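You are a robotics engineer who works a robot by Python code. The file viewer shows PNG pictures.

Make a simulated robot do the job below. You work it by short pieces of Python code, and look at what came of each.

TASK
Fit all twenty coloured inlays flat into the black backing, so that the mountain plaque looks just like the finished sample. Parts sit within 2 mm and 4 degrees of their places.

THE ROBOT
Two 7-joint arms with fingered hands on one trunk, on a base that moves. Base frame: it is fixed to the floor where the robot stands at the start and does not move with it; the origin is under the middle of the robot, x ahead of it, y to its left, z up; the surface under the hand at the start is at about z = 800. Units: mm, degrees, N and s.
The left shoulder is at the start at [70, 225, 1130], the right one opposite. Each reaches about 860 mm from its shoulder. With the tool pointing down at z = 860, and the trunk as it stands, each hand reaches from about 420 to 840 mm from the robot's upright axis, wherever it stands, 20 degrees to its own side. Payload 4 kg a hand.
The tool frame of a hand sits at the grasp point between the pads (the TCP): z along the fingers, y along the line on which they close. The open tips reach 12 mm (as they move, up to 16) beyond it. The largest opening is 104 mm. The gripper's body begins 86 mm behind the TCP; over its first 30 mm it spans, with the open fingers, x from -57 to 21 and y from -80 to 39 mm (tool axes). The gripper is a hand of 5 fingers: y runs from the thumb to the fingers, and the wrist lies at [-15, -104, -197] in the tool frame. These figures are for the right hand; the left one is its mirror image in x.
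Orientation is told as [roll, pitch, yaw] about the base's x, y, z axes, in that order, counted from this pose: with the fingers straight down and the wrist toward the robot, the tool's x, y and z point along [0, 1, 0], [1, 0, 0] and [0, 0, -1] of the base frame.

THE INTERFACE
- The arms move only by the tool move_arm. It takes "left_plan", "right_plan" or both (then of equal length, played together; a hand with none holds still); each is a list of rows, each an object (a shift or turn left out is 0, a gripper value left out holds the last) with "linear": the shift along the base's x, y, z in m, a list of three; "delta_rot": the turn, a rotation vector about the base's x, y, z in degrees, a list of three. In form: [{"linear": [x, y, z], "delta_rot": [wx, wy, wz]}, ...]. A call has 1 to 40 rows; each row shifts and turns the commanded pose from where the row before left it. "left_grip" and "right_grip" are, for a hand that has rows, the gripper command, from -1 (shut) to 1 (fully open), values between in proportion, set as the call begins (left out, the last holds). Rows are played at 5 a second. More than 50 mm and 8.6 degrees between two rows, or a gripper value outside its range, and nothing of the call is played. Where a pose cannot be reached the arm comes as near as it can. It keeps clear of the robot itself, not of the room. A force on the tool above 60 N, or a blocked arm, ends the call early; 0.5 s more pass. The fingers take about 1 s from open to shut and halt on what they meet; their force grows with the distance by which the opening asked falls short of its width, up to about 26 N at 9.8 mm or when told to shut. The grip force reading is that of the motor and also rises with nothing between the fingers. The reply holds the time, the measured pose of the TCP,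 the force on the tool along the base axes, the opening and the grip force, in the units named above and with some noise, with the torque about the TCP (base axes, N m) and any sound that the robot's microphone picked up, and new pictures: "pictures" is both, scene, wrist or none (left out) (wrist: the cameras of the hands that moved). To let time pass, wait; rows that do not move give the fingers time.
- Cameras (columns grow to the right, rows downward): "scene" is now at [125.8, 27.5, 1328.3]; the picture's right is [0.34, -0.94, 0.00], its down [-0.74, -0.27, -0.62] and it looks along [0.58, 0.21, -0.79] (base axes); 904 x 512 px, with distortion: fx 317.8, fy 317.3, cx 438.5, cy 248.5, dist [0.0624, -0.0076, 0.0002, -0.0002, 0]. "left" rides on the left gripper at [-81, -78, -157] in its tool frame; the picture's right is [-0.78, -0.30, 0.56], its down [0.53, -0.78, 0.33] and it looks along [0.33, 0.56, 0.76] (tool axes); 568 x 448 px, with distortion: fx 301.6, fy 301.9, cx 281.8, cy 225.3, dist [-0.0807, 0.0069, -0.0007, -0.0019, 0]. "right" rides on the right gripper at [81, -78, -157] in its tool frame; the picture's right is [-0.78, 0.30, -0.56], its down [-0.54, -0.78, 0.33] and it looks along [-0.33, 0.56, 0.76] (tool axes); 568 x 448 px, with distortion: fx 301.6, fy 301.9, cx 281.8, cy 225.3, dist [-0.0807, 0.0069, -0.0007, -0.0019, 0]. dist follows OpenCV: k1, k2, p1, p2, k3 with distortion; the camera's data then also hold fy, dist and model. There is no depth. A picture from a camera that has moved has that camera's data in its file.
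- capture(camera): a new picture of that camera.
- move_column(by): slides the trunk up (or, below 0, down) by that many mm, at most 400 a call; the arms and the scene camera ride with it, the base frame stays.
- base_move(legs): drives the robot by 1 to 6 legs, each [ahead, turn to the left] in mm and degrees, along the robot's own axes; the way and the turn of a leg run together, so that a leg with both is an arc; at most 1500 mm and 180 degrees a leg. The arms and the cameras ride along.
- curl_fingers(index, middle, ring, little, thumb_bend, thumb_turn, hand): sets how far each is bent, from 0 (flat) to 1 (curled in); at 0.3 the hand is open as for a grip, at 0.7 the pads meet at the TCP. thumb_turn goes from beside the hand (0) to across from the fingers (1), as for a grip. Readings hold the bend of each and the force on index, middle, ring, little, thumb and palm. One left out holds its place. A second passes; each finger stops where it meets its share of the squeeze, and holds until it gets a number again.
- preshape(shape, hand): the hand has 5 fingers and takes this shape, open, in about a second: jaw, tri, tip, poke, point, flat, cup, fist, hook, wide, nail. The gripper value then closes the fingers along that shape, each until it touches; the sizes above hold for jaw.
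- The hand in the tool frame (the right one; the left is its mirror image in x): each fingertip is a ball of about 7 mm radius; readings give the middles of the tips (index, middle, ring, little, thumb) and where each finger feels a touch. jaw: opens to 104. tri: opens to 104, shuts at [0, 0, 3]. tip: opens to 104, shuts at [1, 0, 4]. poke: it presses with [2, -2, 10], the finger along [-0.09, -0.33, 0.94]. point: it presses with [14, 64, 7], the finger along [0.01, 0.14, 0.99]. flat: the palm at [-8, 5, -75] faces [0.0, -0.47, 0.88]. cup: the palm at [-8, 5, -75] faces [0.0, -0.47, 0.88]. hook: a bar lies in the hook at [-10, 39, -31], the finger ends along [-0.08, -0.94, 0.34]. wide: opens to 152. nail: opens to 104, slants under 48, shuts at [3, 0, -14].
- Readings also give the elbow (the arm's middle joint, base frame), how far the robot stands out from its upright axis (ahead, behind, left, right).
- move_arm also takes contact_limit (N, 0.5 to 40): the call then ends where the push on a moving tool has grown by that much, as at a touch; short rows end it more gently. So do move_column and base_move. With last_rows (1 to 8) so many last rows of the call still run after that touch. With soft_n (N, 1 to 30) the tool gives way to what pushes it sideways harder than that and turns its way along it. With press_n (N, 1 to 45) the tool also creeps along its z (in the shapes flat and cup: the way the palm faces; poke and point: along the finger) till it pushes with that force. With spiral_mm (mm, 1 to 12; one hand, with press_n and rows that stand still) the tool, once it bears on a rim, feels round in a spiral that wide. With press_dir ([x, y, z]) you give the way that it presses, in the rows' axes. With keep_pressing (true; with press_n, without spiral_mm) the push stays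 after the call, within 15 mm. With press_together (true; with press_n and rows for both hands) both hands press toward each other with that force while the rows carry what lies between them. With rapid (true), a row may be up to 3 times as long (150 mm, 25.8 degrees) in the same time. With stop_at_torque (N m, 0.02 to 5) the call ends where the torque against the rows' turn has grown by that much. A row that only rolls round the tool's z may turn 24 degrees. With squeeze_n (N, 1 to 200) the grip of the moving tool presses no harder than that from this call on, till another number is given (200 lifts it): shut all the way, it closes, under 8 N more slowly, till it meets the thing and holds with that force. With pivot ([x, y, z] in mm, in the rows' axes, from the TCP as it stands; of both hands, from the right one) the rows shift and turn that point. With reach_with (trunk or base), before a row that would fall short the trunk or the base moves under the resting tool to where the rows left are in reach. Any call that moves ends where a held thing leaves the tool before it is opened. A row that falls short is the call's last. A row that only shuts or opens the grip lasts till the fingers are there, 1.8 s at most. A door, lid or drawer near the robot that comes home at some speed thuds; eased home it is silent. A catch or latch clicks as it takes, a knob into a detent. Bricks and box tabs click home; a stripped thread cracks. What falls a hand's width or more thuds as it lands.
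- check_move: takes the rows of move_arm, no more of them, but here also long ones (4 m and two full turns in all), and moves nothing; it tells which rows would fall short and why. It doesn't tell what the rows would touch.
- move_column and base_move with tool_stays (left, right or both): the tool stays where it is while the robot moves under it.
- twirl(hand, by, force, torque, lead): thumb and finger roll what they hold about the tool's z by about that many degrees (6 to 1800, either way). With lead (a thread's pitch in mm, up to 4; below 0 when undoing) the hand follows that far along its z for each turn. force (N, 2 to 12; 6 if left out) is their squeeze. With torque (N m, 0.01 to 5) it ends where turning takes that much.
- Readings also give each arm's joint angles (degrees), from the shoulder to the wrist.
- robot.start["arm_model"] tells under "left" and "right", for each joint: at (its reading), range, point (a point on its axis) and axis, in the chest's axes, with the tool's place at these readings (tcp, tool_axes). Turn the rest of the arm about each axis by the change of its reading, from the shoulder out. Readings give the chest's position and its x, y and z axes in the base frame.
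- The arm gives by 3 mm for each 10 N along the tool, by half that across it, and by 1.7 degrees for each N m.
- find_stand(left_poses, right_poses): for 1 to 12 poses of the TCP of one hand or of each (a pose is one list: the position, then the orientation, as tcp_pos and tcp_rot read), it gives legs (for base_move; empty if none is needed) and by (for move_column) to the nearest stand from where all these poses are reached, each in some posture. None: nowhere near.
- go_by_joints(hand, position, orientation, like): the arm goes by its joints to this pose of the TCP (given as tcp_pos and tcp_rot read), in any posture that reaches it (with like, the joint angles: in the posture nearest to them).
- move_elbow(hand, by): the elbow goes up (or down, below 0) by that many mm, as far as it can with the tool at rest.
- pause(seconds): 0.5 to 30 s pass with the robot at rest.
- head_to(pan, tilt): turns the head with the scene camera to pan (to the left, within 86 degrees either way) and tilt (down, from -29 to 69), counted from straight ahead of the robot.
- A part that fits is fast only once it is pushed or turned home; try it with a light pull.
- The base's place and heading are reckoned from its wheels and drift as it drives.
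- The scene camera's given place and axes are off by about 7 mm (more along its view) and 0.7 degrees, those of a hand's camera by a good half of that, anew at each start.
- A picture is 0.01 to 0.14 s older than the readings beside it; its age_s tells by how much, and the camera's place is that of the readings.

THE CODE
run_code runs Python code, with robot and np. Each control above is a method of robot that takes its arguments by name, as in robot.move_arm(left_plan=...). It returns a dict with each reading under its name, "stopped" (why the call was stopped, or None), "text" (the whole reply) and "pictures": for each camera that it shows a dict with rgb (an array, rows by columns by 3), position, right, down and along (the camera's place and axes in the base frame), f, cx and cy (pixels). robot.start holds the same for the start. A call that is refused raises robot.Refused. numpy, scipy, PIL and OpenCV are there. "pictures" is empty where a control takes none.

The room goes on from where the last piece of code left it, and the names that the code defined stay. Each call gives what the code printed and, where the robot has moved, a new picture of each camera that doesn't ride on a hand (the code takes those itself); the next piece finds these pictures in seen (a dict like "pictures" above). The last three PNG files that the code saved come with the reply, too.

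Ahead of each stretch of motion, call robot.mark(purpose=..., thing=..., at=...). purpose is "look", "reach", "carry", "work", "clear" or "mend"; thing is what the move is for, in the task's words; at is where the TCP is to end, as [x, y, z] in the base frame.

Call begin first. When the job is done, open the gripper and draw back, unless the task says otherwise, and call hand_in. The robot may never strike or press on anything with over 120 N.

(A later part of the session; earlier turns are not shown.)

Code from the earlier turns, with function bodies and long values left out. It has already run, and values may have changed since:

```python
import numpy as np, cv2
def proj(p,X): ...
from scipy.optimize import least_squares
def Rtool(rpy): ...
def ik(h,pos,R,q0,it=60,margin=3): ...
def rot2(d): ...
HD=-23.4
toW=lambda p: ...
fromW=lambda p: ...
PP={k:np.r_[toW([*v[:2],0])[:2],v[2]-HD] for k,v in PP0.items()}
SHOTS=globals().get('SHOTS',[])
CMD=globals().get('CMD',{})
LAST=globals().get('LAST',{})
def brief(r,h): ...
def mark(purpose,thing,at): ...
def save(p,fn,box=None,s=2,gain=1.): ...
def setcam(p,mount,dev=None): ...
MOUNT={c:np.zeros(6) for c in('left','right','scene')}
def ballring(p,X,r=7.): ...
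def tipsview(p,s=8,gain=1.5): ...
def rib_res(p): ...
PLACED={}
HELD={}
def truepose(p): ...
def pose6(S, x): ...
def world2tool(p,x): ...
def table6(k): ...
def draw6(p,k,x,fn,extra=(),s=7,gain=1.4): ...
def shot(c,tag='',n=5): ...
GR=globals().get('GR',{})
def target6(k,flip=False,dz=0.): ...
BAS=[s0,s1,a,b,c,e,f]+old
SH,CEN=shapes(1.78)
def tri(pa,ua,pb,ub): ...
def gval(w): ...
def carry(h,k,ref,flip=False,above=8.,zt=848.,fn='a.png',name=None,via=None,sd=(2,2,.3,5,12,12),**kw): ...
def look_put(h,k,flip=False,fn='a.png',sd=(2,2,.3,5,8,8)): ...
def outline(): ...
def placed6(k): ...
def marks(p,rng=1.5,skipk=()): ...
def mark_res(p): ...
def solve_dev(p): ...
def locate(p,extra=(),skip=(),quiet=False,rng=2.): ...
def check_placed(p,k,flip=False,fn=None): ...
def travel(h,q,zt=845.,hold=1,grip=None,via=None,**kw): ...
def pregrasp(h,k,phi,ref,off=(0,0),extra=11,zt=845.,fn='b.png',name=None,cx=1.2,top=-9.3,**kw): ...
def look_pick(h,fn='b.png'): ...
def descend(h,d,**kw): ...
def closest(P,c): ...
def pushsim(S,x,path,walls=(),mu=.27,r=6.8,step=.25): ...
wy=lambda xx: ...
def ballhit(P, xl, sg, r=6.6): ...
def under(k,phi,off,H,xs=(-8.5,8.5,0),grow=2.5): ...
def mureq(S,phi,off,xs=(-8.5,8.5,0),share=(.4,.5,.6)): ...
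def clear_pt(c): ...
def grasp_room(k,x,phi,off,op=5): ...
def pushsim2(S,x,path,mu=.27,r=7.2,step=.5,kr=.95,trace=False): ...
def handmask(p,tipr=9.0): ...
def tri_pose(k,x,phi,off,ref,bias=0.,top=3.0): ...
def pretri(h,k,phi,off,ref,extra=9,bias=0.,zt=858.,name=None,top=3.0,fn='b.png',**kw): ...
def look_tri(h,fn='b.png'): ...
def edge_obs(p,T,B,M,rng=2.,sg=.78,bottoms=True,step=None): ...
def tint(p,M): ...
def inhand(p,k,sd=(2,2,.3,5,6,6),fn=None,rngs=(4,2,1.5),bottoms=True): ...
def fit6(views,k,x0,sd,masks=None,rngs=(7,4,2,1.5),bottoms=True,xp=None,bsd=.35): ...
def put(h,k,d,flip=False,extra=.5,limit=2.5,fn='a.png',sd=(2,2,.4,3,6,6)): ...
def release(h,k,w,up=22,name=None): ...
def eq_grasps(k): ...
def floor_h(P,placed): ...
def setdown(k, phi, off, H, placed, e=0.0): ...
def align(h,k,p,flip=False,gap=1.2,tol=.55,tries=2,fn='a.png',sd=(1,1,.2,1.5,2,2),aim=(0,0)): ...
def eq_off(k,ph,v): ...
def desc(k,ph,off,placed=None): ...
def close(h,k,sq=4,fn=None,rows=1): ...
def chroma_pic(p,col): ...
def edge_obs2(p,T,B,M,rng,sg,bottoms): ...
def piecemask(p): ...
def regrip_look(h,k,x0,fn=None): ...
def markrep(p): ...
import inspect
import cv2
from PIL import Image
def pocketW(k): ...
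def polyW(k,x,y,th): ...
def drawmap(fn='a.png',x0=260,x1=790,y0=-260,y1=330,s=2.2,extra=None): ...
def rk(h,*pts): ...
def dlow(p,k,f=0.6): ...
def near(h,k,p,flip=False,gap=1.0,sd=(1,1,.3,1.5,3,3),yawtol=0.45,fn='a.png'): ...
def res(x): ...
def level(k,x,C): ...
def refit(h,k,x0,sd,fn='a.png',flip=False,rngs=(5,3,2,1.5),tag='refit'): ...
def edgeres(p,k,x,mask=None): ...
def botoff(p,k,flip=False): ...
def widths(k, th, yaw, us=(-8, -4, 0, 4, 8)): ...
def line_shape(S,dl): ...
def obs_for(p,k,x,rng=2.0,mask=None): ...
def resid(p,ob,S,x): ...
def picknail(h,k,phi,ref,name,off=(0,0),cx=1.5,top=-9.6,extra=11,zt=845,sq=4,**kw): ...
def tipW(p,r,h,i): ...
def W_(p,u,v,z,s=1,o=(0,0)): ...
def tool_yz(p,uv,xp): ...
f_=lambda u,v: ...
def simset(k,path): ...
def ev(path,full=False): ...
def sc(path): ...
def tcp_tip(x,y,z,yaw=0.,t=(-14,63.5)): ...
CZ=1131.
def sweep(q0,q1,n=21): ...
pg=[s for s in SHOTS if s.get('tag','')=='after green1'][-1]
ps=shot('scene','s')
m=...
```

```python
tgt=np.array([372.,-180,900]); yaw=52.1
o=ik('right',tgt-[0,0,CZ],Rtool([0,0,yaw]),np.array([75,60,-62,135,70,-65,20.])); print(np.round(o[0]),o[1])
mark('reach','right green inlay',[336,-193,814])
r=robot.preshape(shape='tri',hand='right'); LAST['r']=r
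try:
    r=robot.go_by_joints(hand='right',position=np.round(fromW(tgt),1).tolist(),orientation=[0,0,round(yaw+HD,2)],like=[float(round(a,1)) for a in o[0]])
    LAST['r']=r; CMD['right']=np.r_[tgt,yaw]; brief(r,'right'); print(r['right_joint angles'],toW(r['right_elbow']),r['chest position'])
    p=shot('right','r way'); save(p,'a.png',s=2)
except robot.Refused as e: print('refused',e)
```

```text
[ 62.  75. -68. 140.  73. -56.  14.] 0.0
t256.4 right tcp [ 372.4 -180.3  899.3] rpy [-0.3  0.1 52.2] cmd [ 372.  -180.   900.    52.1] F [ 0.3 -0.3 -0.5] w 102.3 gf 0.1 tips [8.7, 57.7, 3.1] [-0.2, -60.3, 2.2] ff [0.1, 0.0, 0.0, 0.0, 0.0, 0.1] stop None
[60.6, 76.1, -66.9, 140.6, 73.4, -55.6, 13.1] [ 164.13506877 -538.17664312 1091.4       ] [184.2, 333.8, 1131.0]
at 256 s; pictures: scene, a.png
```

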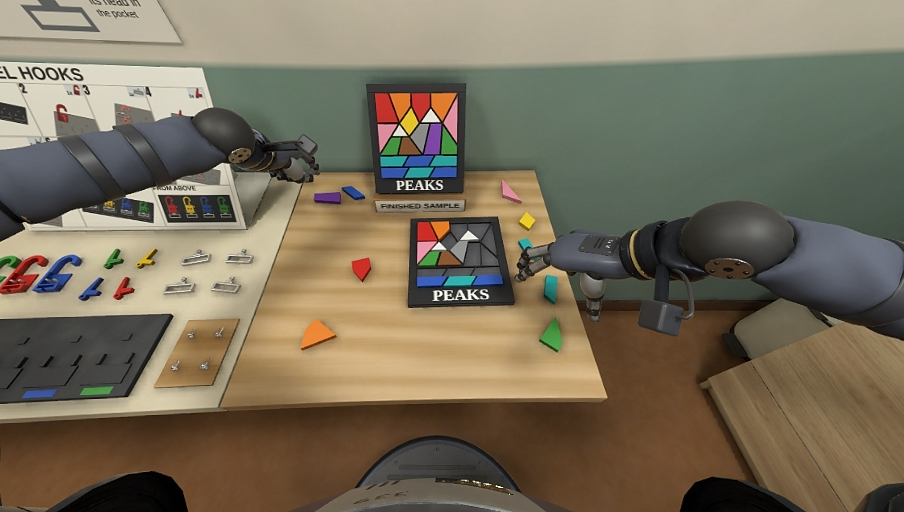

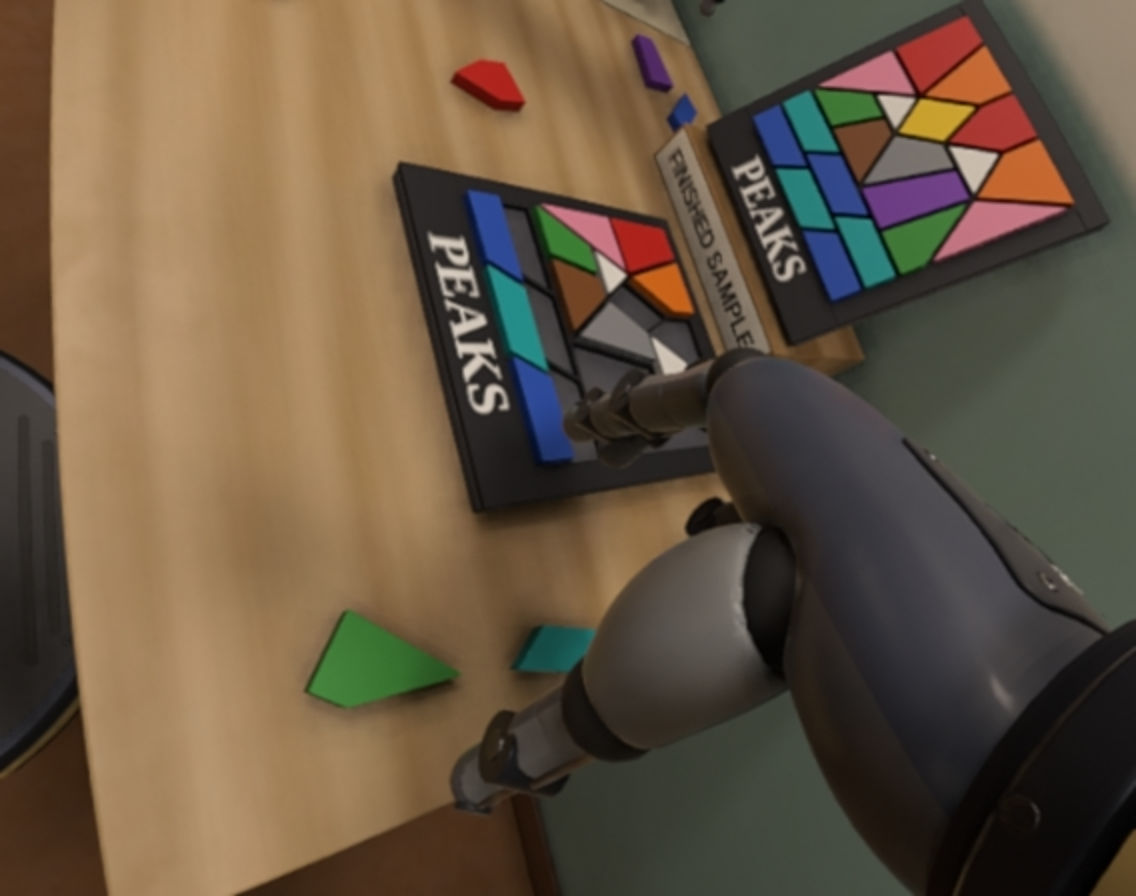

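```python
locate(p); print(p.keys()); 
inner=[c for c in solve_dev.__code__.co_consts if hasattr(c,'co_code')]
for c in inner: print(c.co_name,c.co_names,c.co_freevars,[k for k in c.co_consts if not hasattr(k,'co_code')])
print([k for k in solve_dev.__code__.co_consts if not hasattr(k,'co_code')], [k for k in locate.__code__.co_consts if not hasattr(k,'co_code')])
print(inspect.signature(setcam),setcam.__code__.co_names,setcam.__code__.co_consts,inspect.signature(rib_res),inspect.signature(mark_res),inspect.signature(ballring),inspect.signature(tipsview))
def overlay(p,fn,box,s=4,gain=1.4,tips=(0,1,4)):
    x0,y0,x1,y1=box; im=np.clip(cv2.resize(p['rgb'][y0:y1,x0:x1].astype(np.float32),None,fx=s,fy=s,interpolation=cv2.INTER_CUBIC)*gain,0,255).astype(np.uint8).copy()
    def dr(P3,c): u=(proj(p,np.array(P3))-[x0,y0]+.5)*s; cv2.polylines(im,[np.round(u*8).astype(np.int32)],True,c,1,cv2.LINE_AA,3)
    for k in SH:
        if k in PLACED: dr(pose6(SH[k],placed6(k))[0],(255,255,255))
        elif k not in HELD.values(): dr(pose6(SH[k],table6(k))[0],(255,255,255))
    tp,tR=truepose(p)[:2]
    for i in tips:
        c=tp+tR@np.array(p['tips'][i]); v=c-np.array(p['position']); v/=np.linalg.norm(v); a=np.cross(v,[0,0,1]); a/=np.linalg.norm(a); b=np.cross(v,a)
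        dr([c+7*(np.cos(t)*a+np.sin(t)*b) for t in np.linspace(0,6.28,30)],(0,255,255))
    Image.fromarray(im).save(fn)
overlay(p,'a.png',(140,70,380,420),3.2)
```

```text
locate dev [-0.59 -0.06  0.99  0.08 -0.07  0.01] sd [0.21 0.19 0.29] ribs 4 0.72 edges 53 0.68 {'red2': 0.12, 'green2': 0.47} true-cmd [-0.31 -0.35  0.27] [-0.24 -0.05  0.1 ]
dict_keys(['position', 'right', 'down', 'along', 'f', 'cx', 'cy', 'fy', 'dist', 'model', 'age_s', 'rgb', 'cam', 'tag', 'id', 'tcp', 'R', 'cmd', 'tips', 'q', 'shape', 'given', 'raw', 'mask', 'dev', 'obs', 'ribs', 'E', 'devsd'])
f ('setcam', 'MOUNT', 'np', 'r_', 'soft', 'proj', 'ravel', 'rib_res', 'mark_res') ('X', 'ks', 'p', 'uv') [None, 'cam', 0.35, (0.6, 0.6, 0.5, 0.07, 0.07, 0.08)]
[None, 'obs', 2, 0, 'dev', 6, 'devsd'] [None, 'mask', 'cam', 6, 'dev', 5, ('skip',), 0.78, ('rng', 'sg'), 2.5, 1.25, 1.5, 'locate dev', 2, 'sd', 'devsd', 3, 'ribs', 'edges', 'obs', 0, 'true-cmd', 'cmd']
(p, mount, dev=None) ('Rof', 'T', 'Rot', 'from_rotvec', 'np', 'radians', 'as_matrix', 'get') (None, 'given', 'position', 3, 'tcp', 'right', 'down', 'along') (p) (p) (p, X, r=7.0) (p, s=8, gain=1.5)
at 256 s; pictures: a.png
```

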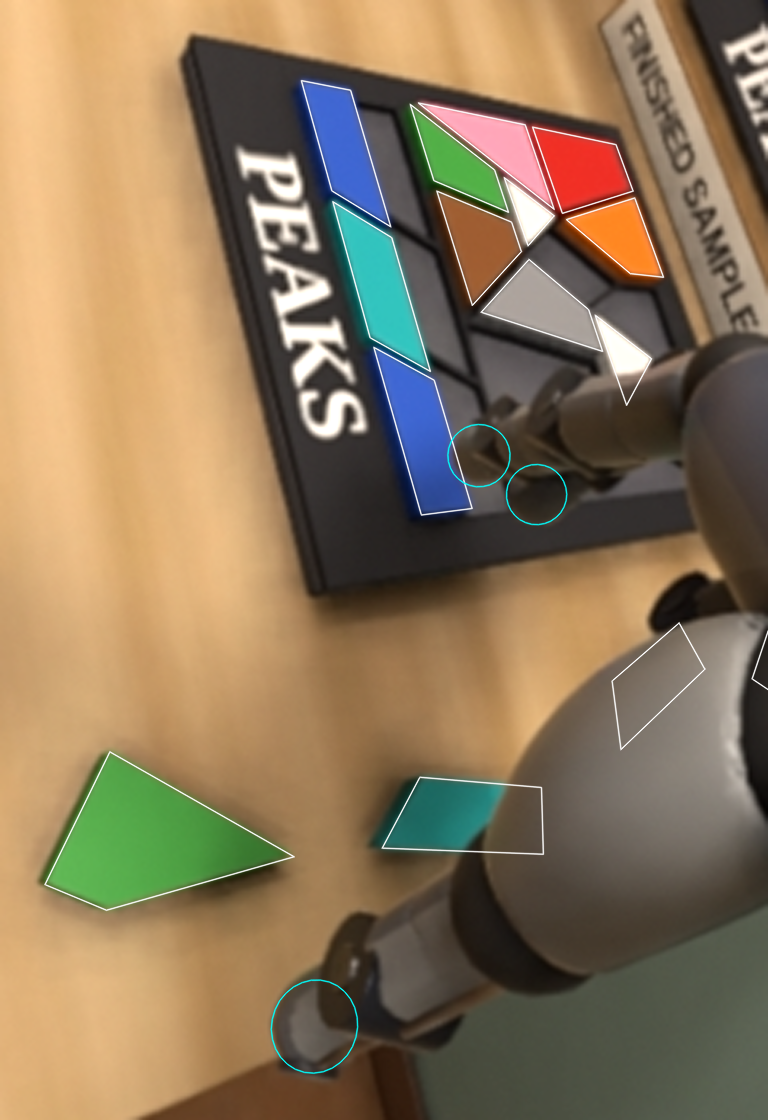

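```python
RS=[p]
q,w=tri_pose('green2',table6('green2'),178,-6.3,52,top=3.6)
print(rk('right',[q[0],q[1],858,q[3]],q,[q[0],q[1],858,q[3]],[497,-101,858,90],[497,-101,824,90])[:200])
p=pretri('right','green2',178,-6.3,52,extra=10,top=3.6,name='right green',zt=858); RS.append(p)
```

```text
right hand would fall short: row 1, 3 (row 1: joint 4 at its end (1 is at the shoulder); short by 7.0 mm and 0.0 degrees; another posture of the arm reaches the last pose; with reach_with the robot lo
t258.3 right tcp [ 336.1 -192.8  829.8] rpy [-0.1  0.  52.2] cmd [ 336.1 -193.4  829.    52.1] F [-1.   0.9  0. ] w 42.1 gf 0.0 tips [9.6, 28.7, 3.1] [0.0, -29.9, 2.7] ff [0.1, 0.0, 0.0, 0.0, 0.0, 0.1] stop None
    {"right joints allow a turn about the tool's z of": [0.0, -220.0]}
locate dev [-0.1  -0.8   0.53  0.08 -0.05 -0.05] sd [0.32 0.29 0.3 ] ribs 5 0.36 edges 16 0.84 {} true-cmd [-0.16  0.06  1.34] [-0.08 -0.24  0.06]
pick green2 [ 0.23  0.08 -0.08] {'n': 28, 'rms': 0.93, 'sd': array([0.07, 0.05, 0.05, 0.21, 0.05, 0.05]), 'edges': [0, 1, 2, 3], 'bias': 0.14}
to go [  0.39   0.02 -16.72  -0.14] width 32.4 tips [[9.6, 28.7, 3.1], [-8.9, 28.4, 4.0], [0.0, -29.9, 2.7]]
at 258 s; pictures: scene, b.png
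```

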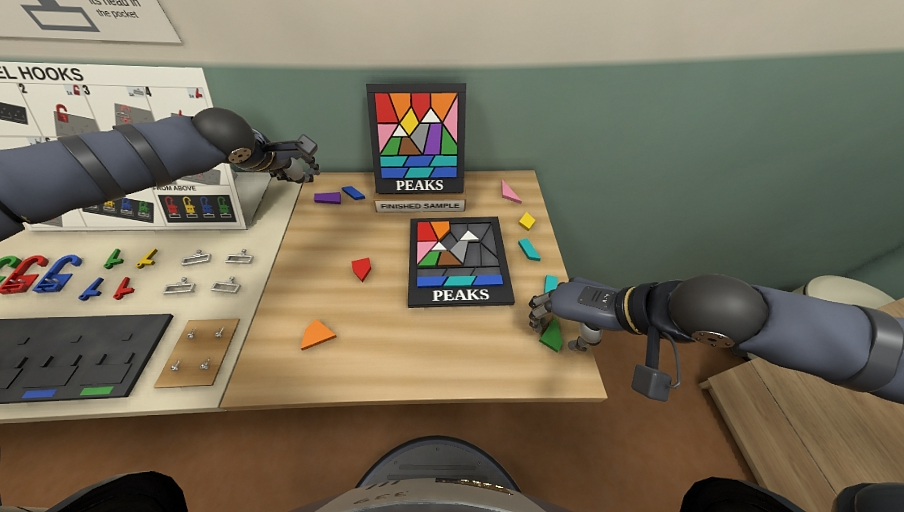

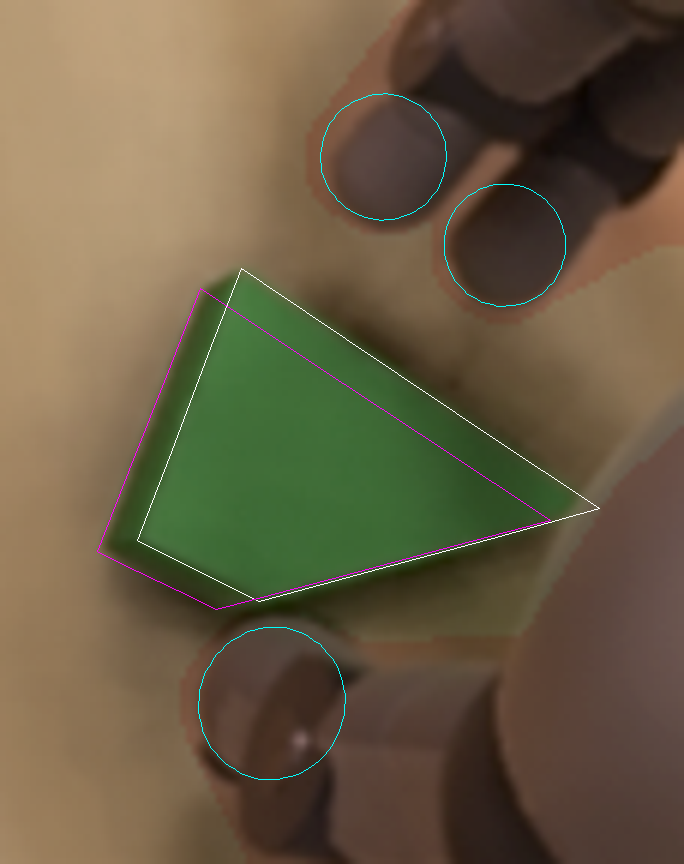

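```python
r=descend('right',p['d']+[0,0,-.2,0],contact_limit=3)
if not r['stopped']:
    p=close('right','green2',sq=2.5,fn='b.png',rows=2); RS.append(p)
```

```text
t259.5 right tcp [ 335.9 -193.1  812. ] rpy [ 0.   0.  52.2] cmd [ 336.5 -193.4  812.1   52. ] F [-1.2 -0.6  1.3] w 42.1 gf 0.1 tips [9.6, 28.7, 3.1] [0.0, -29.9, 2.7] ff [0.0, 0.1, 0.1, 0.0, 1.0, 0.0] stop None
    {'right_touch': [None, None, None, None, [3.9, -33.9, 11.7]], "right joints allow a turn about the tool's z of": [10.0, -240.0]}
t260.4 right tcp [ 336.  -192.2  814.2] rpy [-0.1  0.  52.2] cmd [ 336.5 -193.4  812.1   52. ] F [0.7 0.6 1.1] w 23.4 gf 2.9 tips [9.5, 20.1, 4.9] [0.0, -24.9, 4.4] ff [0.6, 2.4, 0.0, 0.0, 2.1, 0.0] stop None
    {'right_mean force': [0.02, 0.11, 1.15], 'right_touch': [[8.9, 15.2, 5.0], [-10.6, 14.3, 6.8], None, None, [0.1, -18.8, 3.8]], "right joints allow a turn about the tool's z of": [10.0, -240.0]}
[[9.5, 20.1, 4.9], [-8.4, 20.4, 5.2]]
locate dev [-0.78 -0.47  0.04  0.05 -0.06 -0.01] sd [0.35 0.28 0.28] ribs 9 0.42 edges 14 1.47 {} true-cmd [-1.1   0.69  1.97] [-0.11 -0.2   0.17]
gripped green2 [-0.68 -0.66  0.   -0.04 -0.27  0.25] {'n': 11, 'rms': 0.79, 'sd': array([0.13, 0.07, 0.05, 0.32, 0.39, 0.38]), 'edges': [0, 1, 2, 3], 'bias': 0.31} in tool [-7.29  1.51  4.06]
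at 260 s; pictures: scene, b.png
```

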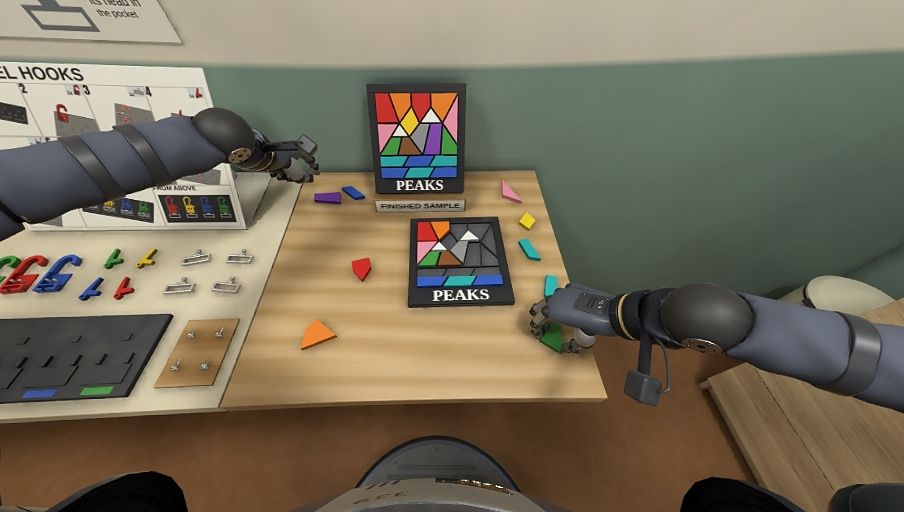

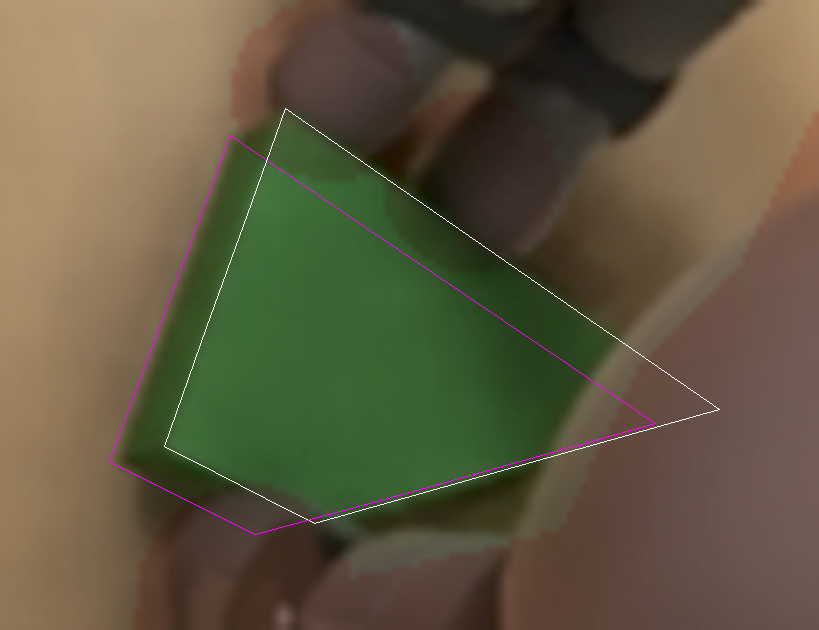

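```python
p=carry('right','green2',90,zt=850,above=8,name='right green',sd=(1,1,.3,1.5,2,2)); RS.append(p); d,g=dlow(p,'green2'); print(d,g); e=botoff(p,'green2')
overlay(p,'b.png',(100,60,400,400),3.2)
```

```text
t263.2 right tcp [ 497.  -100.9  831. ] rpy [-0.3  0.  90.6] cmd [ 496.2 -100.4  832.7   90.6] F [-0.3  0.6  0. ] w 27.6 gf 2.1 tips [9.2, 20.8, 4.3] [0.1, -23.4, 3.1] ff [1.6, 1.2, 0.1, 0.0, 3.0, 0.0] stop None
    {'right_touch': [[8.9, 15.3, 4.2], [-8.9, 15.1, 4.4], None, None, [0.4, -16.7, 2.9]], "right joints allow a turn about the tool's z of": [190.0, -140.0]}
locate dev [ 0.12 -0.72  0.62  0.13 -0.02 -0.05] sd [0.05 0.09 0.12] ribs 5 0.78 edges 55 0.67 {'red2': 0.18} true-cmd [ 1.17 -1.17 -0.77] [-0.25 -0.18 -0.1 ]
held [505.27 -98.98 827.64 -87.44  -0.67   0.17] change [ 0.58  0.96  0.07  0.21 -0.29  0.27] {'n': 17, 'rms': 0.46, 'sd': array([0.17, 0.14, 0.29, 0.26, 0.66, 1.11]), 'edges': [0, 1, 2, 3], 'bias': 0.31}
to go [-1.77  0.23 -7.33 -0.11] in tool [-7.88  2.46  4.3 ]
[-1.75203931  0.29837394 -7.33125416 -0.10966408] 3.0862074989040593
[[1.71, -0.26, 7.09], [1.71, -0.37, 7.23], [1.77, -0.36, 7.62], [1.77, -0.33, 7.56]]
at 263 s; pictures: scene, a.png, b.png
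```

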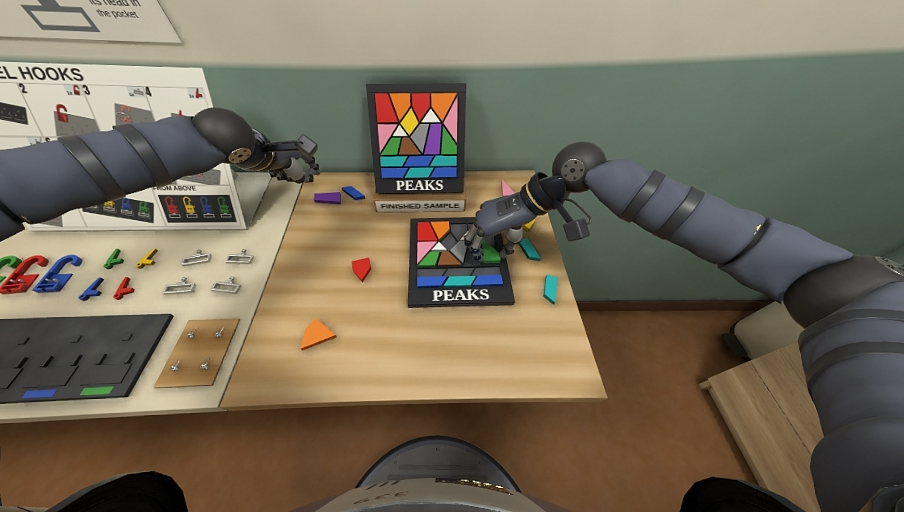

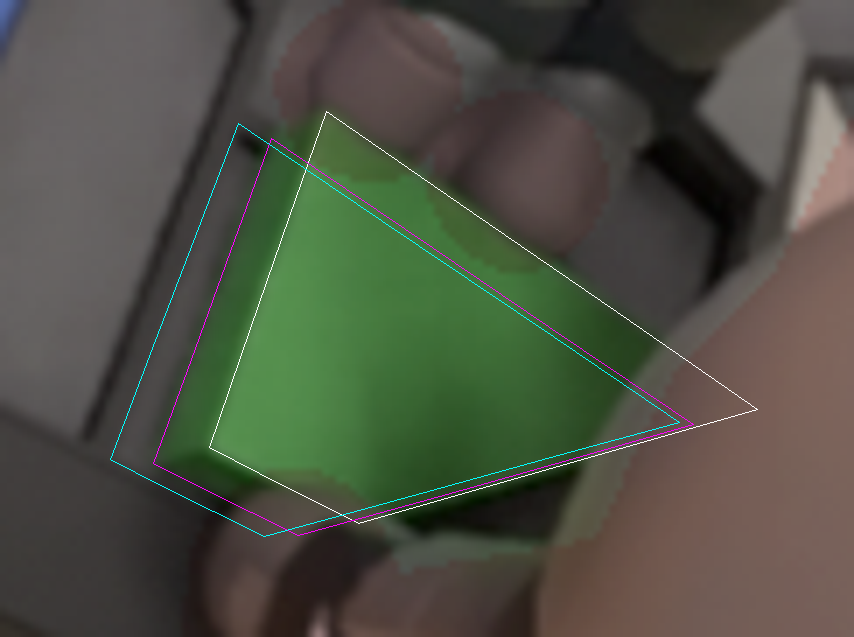

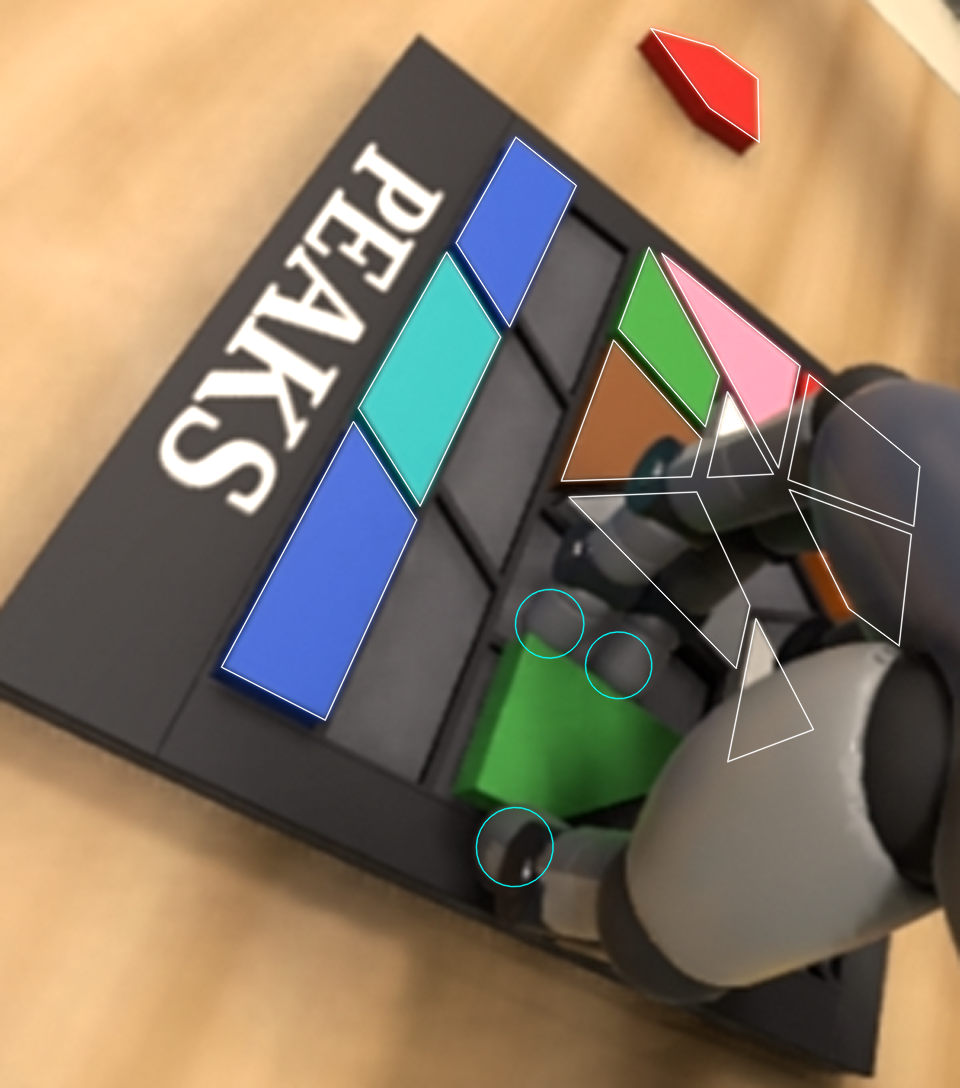

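```python
def solve_mount(shots,cam,upd=True):
    m0=MOUNT[cam].copy(); n=len(shots)
    def f(v):
        out=[(v[:6]-m0)/np.array([2,2,2,.3,.3,.3])]
        for i,s in enumerate(shots):
            dv=v[6+6*i:12+6*i]; setcam(s,v[:6],dv)
            out+= [dv/np.array([.6,.6,.5,.07,.07,.08]),np.ravel(rib_res(s)),np.ravel(mark_res(s))]
        return np.concatenate(out)
    v0=np.r_[m0,np.concatenate([s['dev'] for s in shots])]
    s_=least_squares(f,v0,diff_step=None,max_nfev=15); sd=np.sqrt(np.diag(np.linalg.inv(s_.jac.T@s_.jac)))
    print('mount change',np.round(s_.x[:6]-m0,2),'sd',np.round(sd[:6],2),'cost',round(float((f(v0)**2).sum()),1),round(2*s_.cost,1)); print(np.round(s_.x[6:].reshape(-1,6),2))
    v=s_.x if upd else v0; f(v)
    if upd:
        MOUNT[cam]=v[:6].copy()
        for i,s in enumerate(shots): s['dev']=v[6+6*i:12+6*i].copy()
solve_mount(RS,'right',upd=False)
```

```text
mount change [-0.37  0.69 -0.94 -0.09 -0.1  -0.05] sd [0.38 0.43 0.39 0.06 0.05 0.05] cost 121.0 96.8
[[-0.03  0.53  0.25  0.02 -0.01  0.01]
 [ 0.23 -0.4   0.03  0.01  0.02 -0.02]
 [-0.51 -0.13 -0.33 -0.04  0.04  0.04]
 [ 0.22  0.08  0.06  0.04 -0.03 -0.03]]
at 263 s; pictures: none, as the robot has not moved
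```

```python
solve_mount(RS,'right',upd=True)
pg_=RS[2]; x,info=fit6([pg_],'green2',pg_['x'] if 'x' in pg_ else table6('green2'),(2,2,.05,3,.4,.4),masks=[piecemask(pg_)],rngs=(2,1.5)); print(np.round(x,2),info); GR['right']=world2tool(pg_,x); print(np.round(GR['right'][0],2))
p=look_put('right','green2',False,'a.png',(1,1,.3,1.5,1.5,1.5)); e=botoff(p,'green2')
p=near('right','green2',p,gap=0.9,sd=(.7,.7,.25,1,1,1)); e=botoff(p,'green2'); RS.append(p)
```

```text
mount change [-0.37  0.69 -0.94 -0.09 -0.1  -0.05] sd [0.38 0.43 0.39 0.06 0.05 0.05] cost 121.0 96.8
[[-0.03  0.53  0.25  0.02 -0.01  0.01]
 [ 0.23 -0.4   0.03  0.01  0.02 -0.02]
 [-0.51 -0.13 -0.33 -0.04  0.04  0.04]
 [ 0.22  0.08  0.06  0.04 -0.03 -0.03]]
[ 342.05 -196.16  810.01  234.06   -0.66    0.23] {'n': 17, 'rms': 0.8, 'sd': array([0.11, 0.08, 0.05, 0.27, 0.37, 0.35]), 'edges': [0, 1, 2, 3], 'bias': 0.43}
[-7.38  0.88  3.68]
locate dev [ 0.23  0.08  0.07  0.04 -0.02 -0.03] sd [0.05 0.08 0.12] ribs 5 0.84 edges 54 0.63 {'red2': 0.07} true-cmd [ 1.28 -0.36 -1.32] [-0.24 -0.09 -0.09]
held [505.19 -99.07 827.74 -87.45  -0.65  -0.04] change [ 0.31  0.7   0.04  0.16 -0.01  0.34] {'n': 16, 'rms': 0.5, 'sd': array([0.17, 0.17, 0.29, 0.4 , 1.02, 1.  ]), 'edges': [0, 1, 2, 3], 'bias': 0.26}
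to go [-1.7   0.32 -7.43 -0.1 ] in tool [-7.69  1.57  3.64]
[[1.68, -0.36, 7.32], [1.68, -0.45, 7.26], [1.73, -0.45, 7.64], [1.73, -0.42, 7.64]]
t264.0 right tcp [ 494.8 -100.3  830.4] rpy [-0.3  0.  90.5] cmd [ 494.5 -100.   830.3   90.6] F [-0.1  0.3 -0.5] w 27.6 gf 2.4 tips [9.2, 20.8, 4.3] [0.1, -23.4, 3.1] ff [1.7, 1.3, 0.0, 0.1, 3.1, 0.0] stop None
    {'right_touch': [[8.0, 15.0, 3.5], [-8.5, 14.8, 4.5], None, None, [-0.4, -16.9, 3.3]], "right joints allow a turn about the tool's z of": [190.0, -150.0]}
locate dev [ 0.11  0.54 -0.84  0.05  0.03  0.01] sd [0.05 0.08 0.12] ribs 5 0.73 edges 47 0.66 {'red2': 0.11} true-cmd [ 0.8   0.32 -0.8 ] [-0.27 -0.09 -0.14]
held [503.21 -97.92 825.85 -87.82  -1.14  -0.85] change [ 0.2   0.09 -0.05 -0.31 -0.49 -0.78] {'n': 16, 'rms': 0.75, 'sd': array([0.14, 0.16, 0.24, 0.38, 0.8 , 0.79]), 'edges': [0, 1, 2, 3], 'bias': 0.31}
to go [ 0.3  -0.88 -5.54  0.26] in tool [-7.89  1.66  3.7 ]
bottom to go [ 0.21 -0.76 -5.54  0.26] gap 0.97
[[-0.09, 0.49, 5.84], [-0.07, 0.74, 4.97], [-0.23, 0.74, 5.65], [-0.23, 0.67, 5.87]]
at 264 s; pictures: scene, a.png
```

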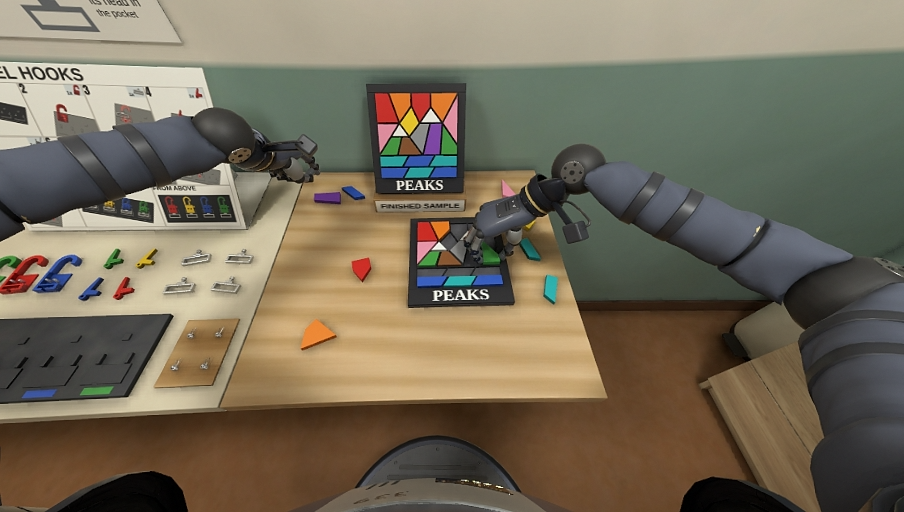

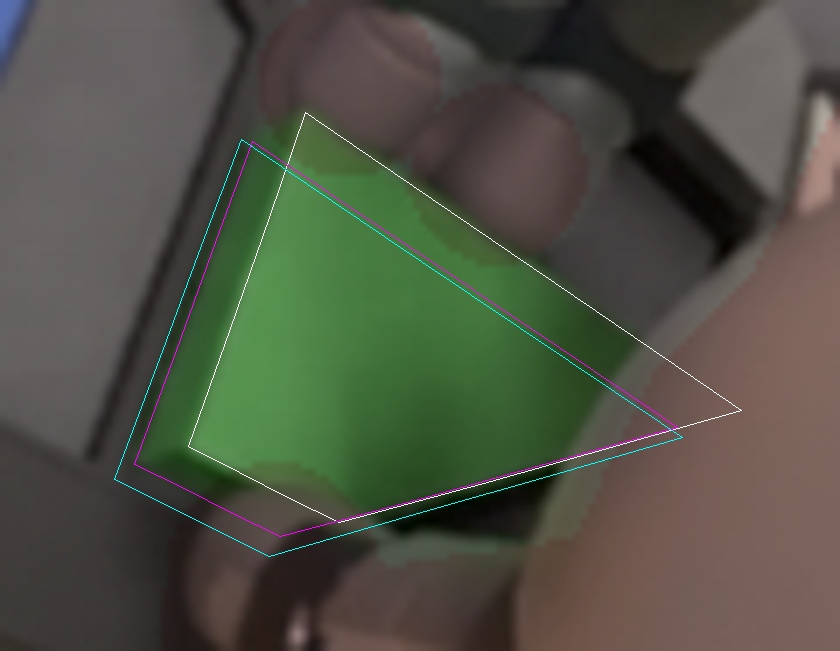

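```python
GR['right']=p['g']
p=put('right','green2',[0.05,-0.55,-4.0,0],sd=(.7,.7,.3,1,2,2),limit=2.2); e=botoff(p,'green2'); RS.append(p)
```

```text
t265.5 right tcp [ 494.5 -101.5  826.8] rpy [-0.3  0.1 90.5] cmd [ 494.5 -101.5  826.8   90.5] F [0.6 0.4 0.4] w 28.0 gf 2.4 tips [9.2, 20.8, 4.3] [0.2, -24.0, 3.7] ff [1.6, 1.1, 0.0, 0.1, 3.3, 0.0] stop stopped in row 5 (right hand): the force on the tool changed by as much as was asked; the commanded pose now lies on the row's line, as far along as the tool got
    {'right_touch': [[8.5, 14.9, 3.8], [-10.2, 13.9, 4.0], None, None, [1.1, -18.9, 4.0]], "right joints allow a turn about the tool's z of": [180.0, -150.0]}
locate dev [ 0.2  -0.23 -0.79  0.05  0.01  0.01] sd [0.05 0.08 0.12] ribs 5 0.7 edges 47 0.67 {'red2': 0.16} true-cmd [ 0.12  0.13 -0.64] [-0.27 -0.01 -0.01]
held [502.43 -99.85 822.51 -87.7   -1.01  -1.17] change [-0.05 -0.24  0.01  0.09  0.21 -0.32] {'n': 10, 'rms': 0.52, 'sd': array([0.2 , 0.2 , 0.29, 0.49, 1.24, 1.52]), 'edges': [0, 1, 3], 'bias': 0.3}
off target [-1.07 -1.09  2.2  -0.15 -1.01 -1.17]
[[-0.84, -1.36, 2.72], [-0.82, -1.22, 1.54], [-0.92, -1.22, 2.16], [-0.92, -1.26, 2.47]]
at 266 s; pictures: scene, a.png
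```

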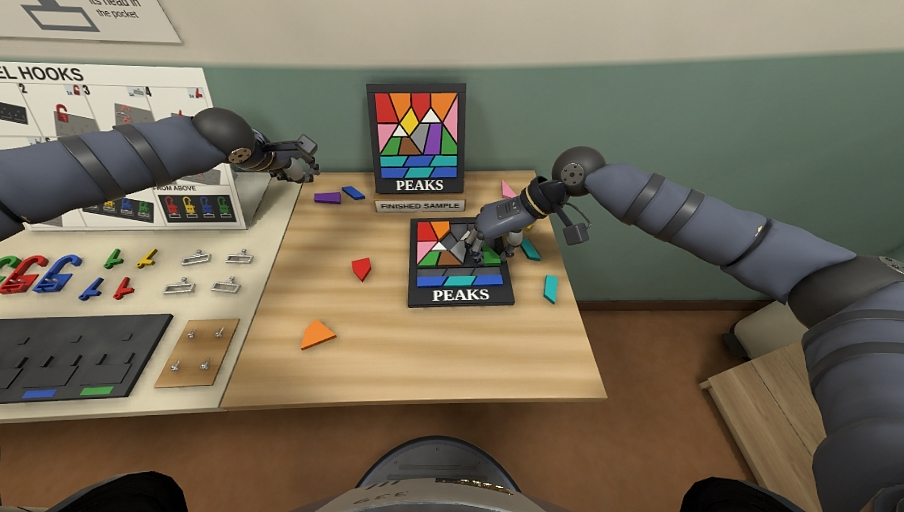

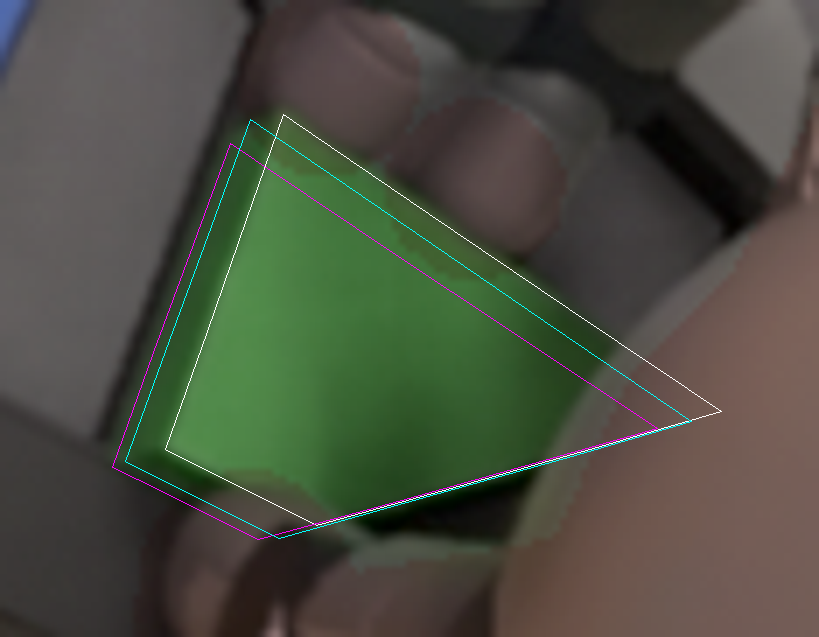

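```python
r=release('right','green2',39,up=28,name='right green'); p=shot('right','after green2'); print(check_placed(p,'green2',fn='a.png')); RS.append(p)
```

```text
locate dev [ 0.85 -0.19 -0.35  0.04 -0.01  0.  ] sd [0.07 0.09 0.17] ribs 5 0.75 edges 51 0.62 {'red2': 0.06} true-cmd [-0.61 -0.44  0.32] [-0.38 -0.06 -0.03]
placed green2 flat fit [ 0.05  0.04 -0.4 ] 20 1.27 [0, 1, 2, 3] free [-0.26 -0.13  0.27  0.21 -3.8   2.76] 0.57 [0.43 0.37 0.95 0.19 0.56 0.71]
(array([503.55032862, -98.72444232, 820.30858119, -87.9525602 ,  -0.00787203,   0.00369624]), array([503.24422055, -98.8966447 , 820.57808303, -87.33866755,  -3.80229745,   2.75930026]))
at 268 s; pictures: scene, a.png
```

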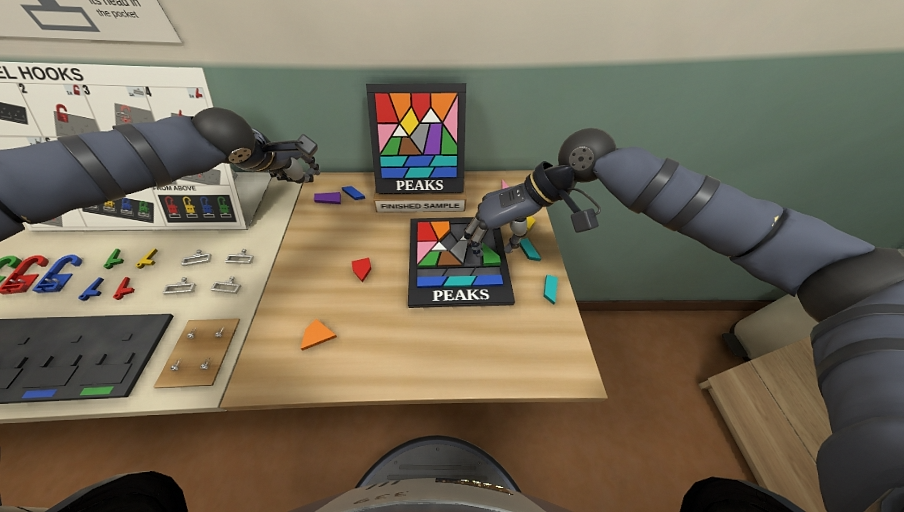

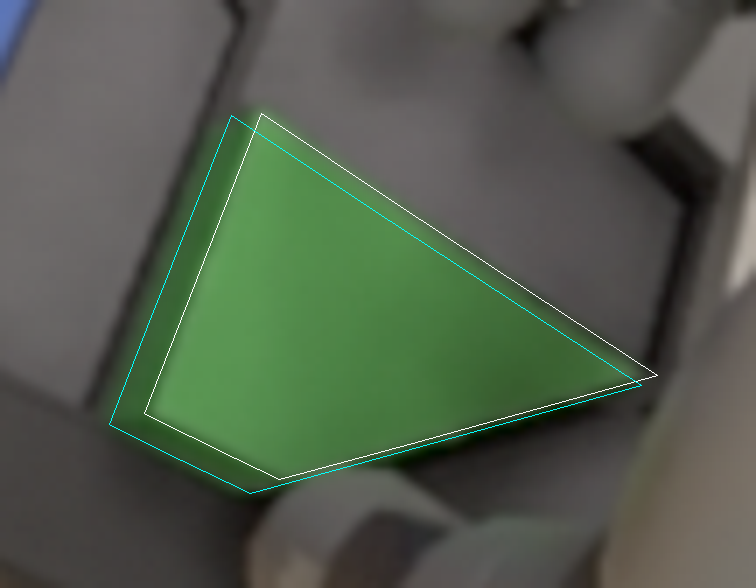

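```python
for z0 in (821.5,822.5):
    x,info=fit6([p],'green2',np.r_[503,-99.3,z0,-87.4,-3.5,2.5],(1.5,1.5,.4,2,4,4),masks=[piecemask(p)],rngs=(3,2,1.5)); print(np.round(x,2),info); p['x']=x; botoff(p,'green2')
t=np.array(pose6(SH['green2'],target6('green2')))
draw6(p,'green2',x,'a.png',extra=[t[1]+[0,0,4]],s=9,gain=1.8)
save(p,'b.png',(170,190,340,350),6,1.9)
o=obs_for(p,'green2',np.r_[503.55,-98.72,820.31,-87.95,0,0],3,piecemask(p)); print([(e['i'],e['kind'],round(float(e['off']),2)) for e in o])
o=obs_for(RS[1],'green2',table6('green2'),3,piecemask(RS[1])); print([(e['i'],e['kind'],round(float(e['off']),2)) for e in o])
```

```text
[502.85 -99.21 821.43 -87.38  -3.76   2.89] {'n': 24, 'rms': 0.65, 'sd': array([0.19, 0.16, 0.39, 0.19, 0.54, 0.68]), 'edges': [0, 1, 2, 3], 'bias': 0.29}
[[-1.26, -1.08, -1.44], [-1.19, -1.16, 1.27], [-1.04, -1.09, 3.38], [-1.06, -1.07, 2.54]]
[502.44 -99.57 822.38 -87.37  -3.84   2.87] {'n': 23, 'rms': 0.71, 'sd': array([0.19, 0.16, 0.39, 0.19, 0.54, 0.68]), 'edges': [0, 1, 2, 3], 'bias': 0.2}
[[-1.67, -1.45, -0.48], [-1.61, -1.54, 2.2], [-1.45, -1.46, 4.35], [-1.47, -1.44, 3.52]]
[(0, 't', -0.63), (0, 't', -0.64), (0, 't', -0.08), (0, 't', -0.23), (0, 't', -0.33), (0, 't', -0.19), (0, 't', -0.07), (0, 't', 0.01), (1, 't', 0.62), (1, 't', 0.26), (1, 't', 0.04), (1, 't', -0.26), (1, 't', -0.58), (2, 't', -0.17), (2, 'b', -0.03), (2, 't', -0.27), (2, 'b', 0.01), (3, 't', 0.44), (3, 't', 0.06), (3, 't', -0.09), (3, 't', -0.32), (3, 't', -0.76)]
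[(0, 't', -0.54), (0, 't', 0.21), (0, 't', 0.55), (0, 't', -0.32), (0, 't', -0.5), (0, 't', -0.64), (0, 't', -0.42), (0, 't', -0.45), (1, 't', 0.69), (1, 'b', -0.09), (1, 't', 0.5), (1, 'b', 0.03), (1, 't', 0.66), (1, 'b', -0.11), (1, 't', 0.57), (1, 'b', -0.12), (1, 't', 0.32), (1, 'b', -0.27), (2, 't', 0.2), (2, 'b', 0.24), (2, 't', -0.0), (2, 'b', 2.42), (3, 't', 0.44), (3, 't', 0.37), (3, 't', 0.42), (3, 't', 0.39), (3, 't', 0.47), (3, 't', 0.35), (3, 't', -0.25)]
at 268 s; pictures: a.png, b.png
```

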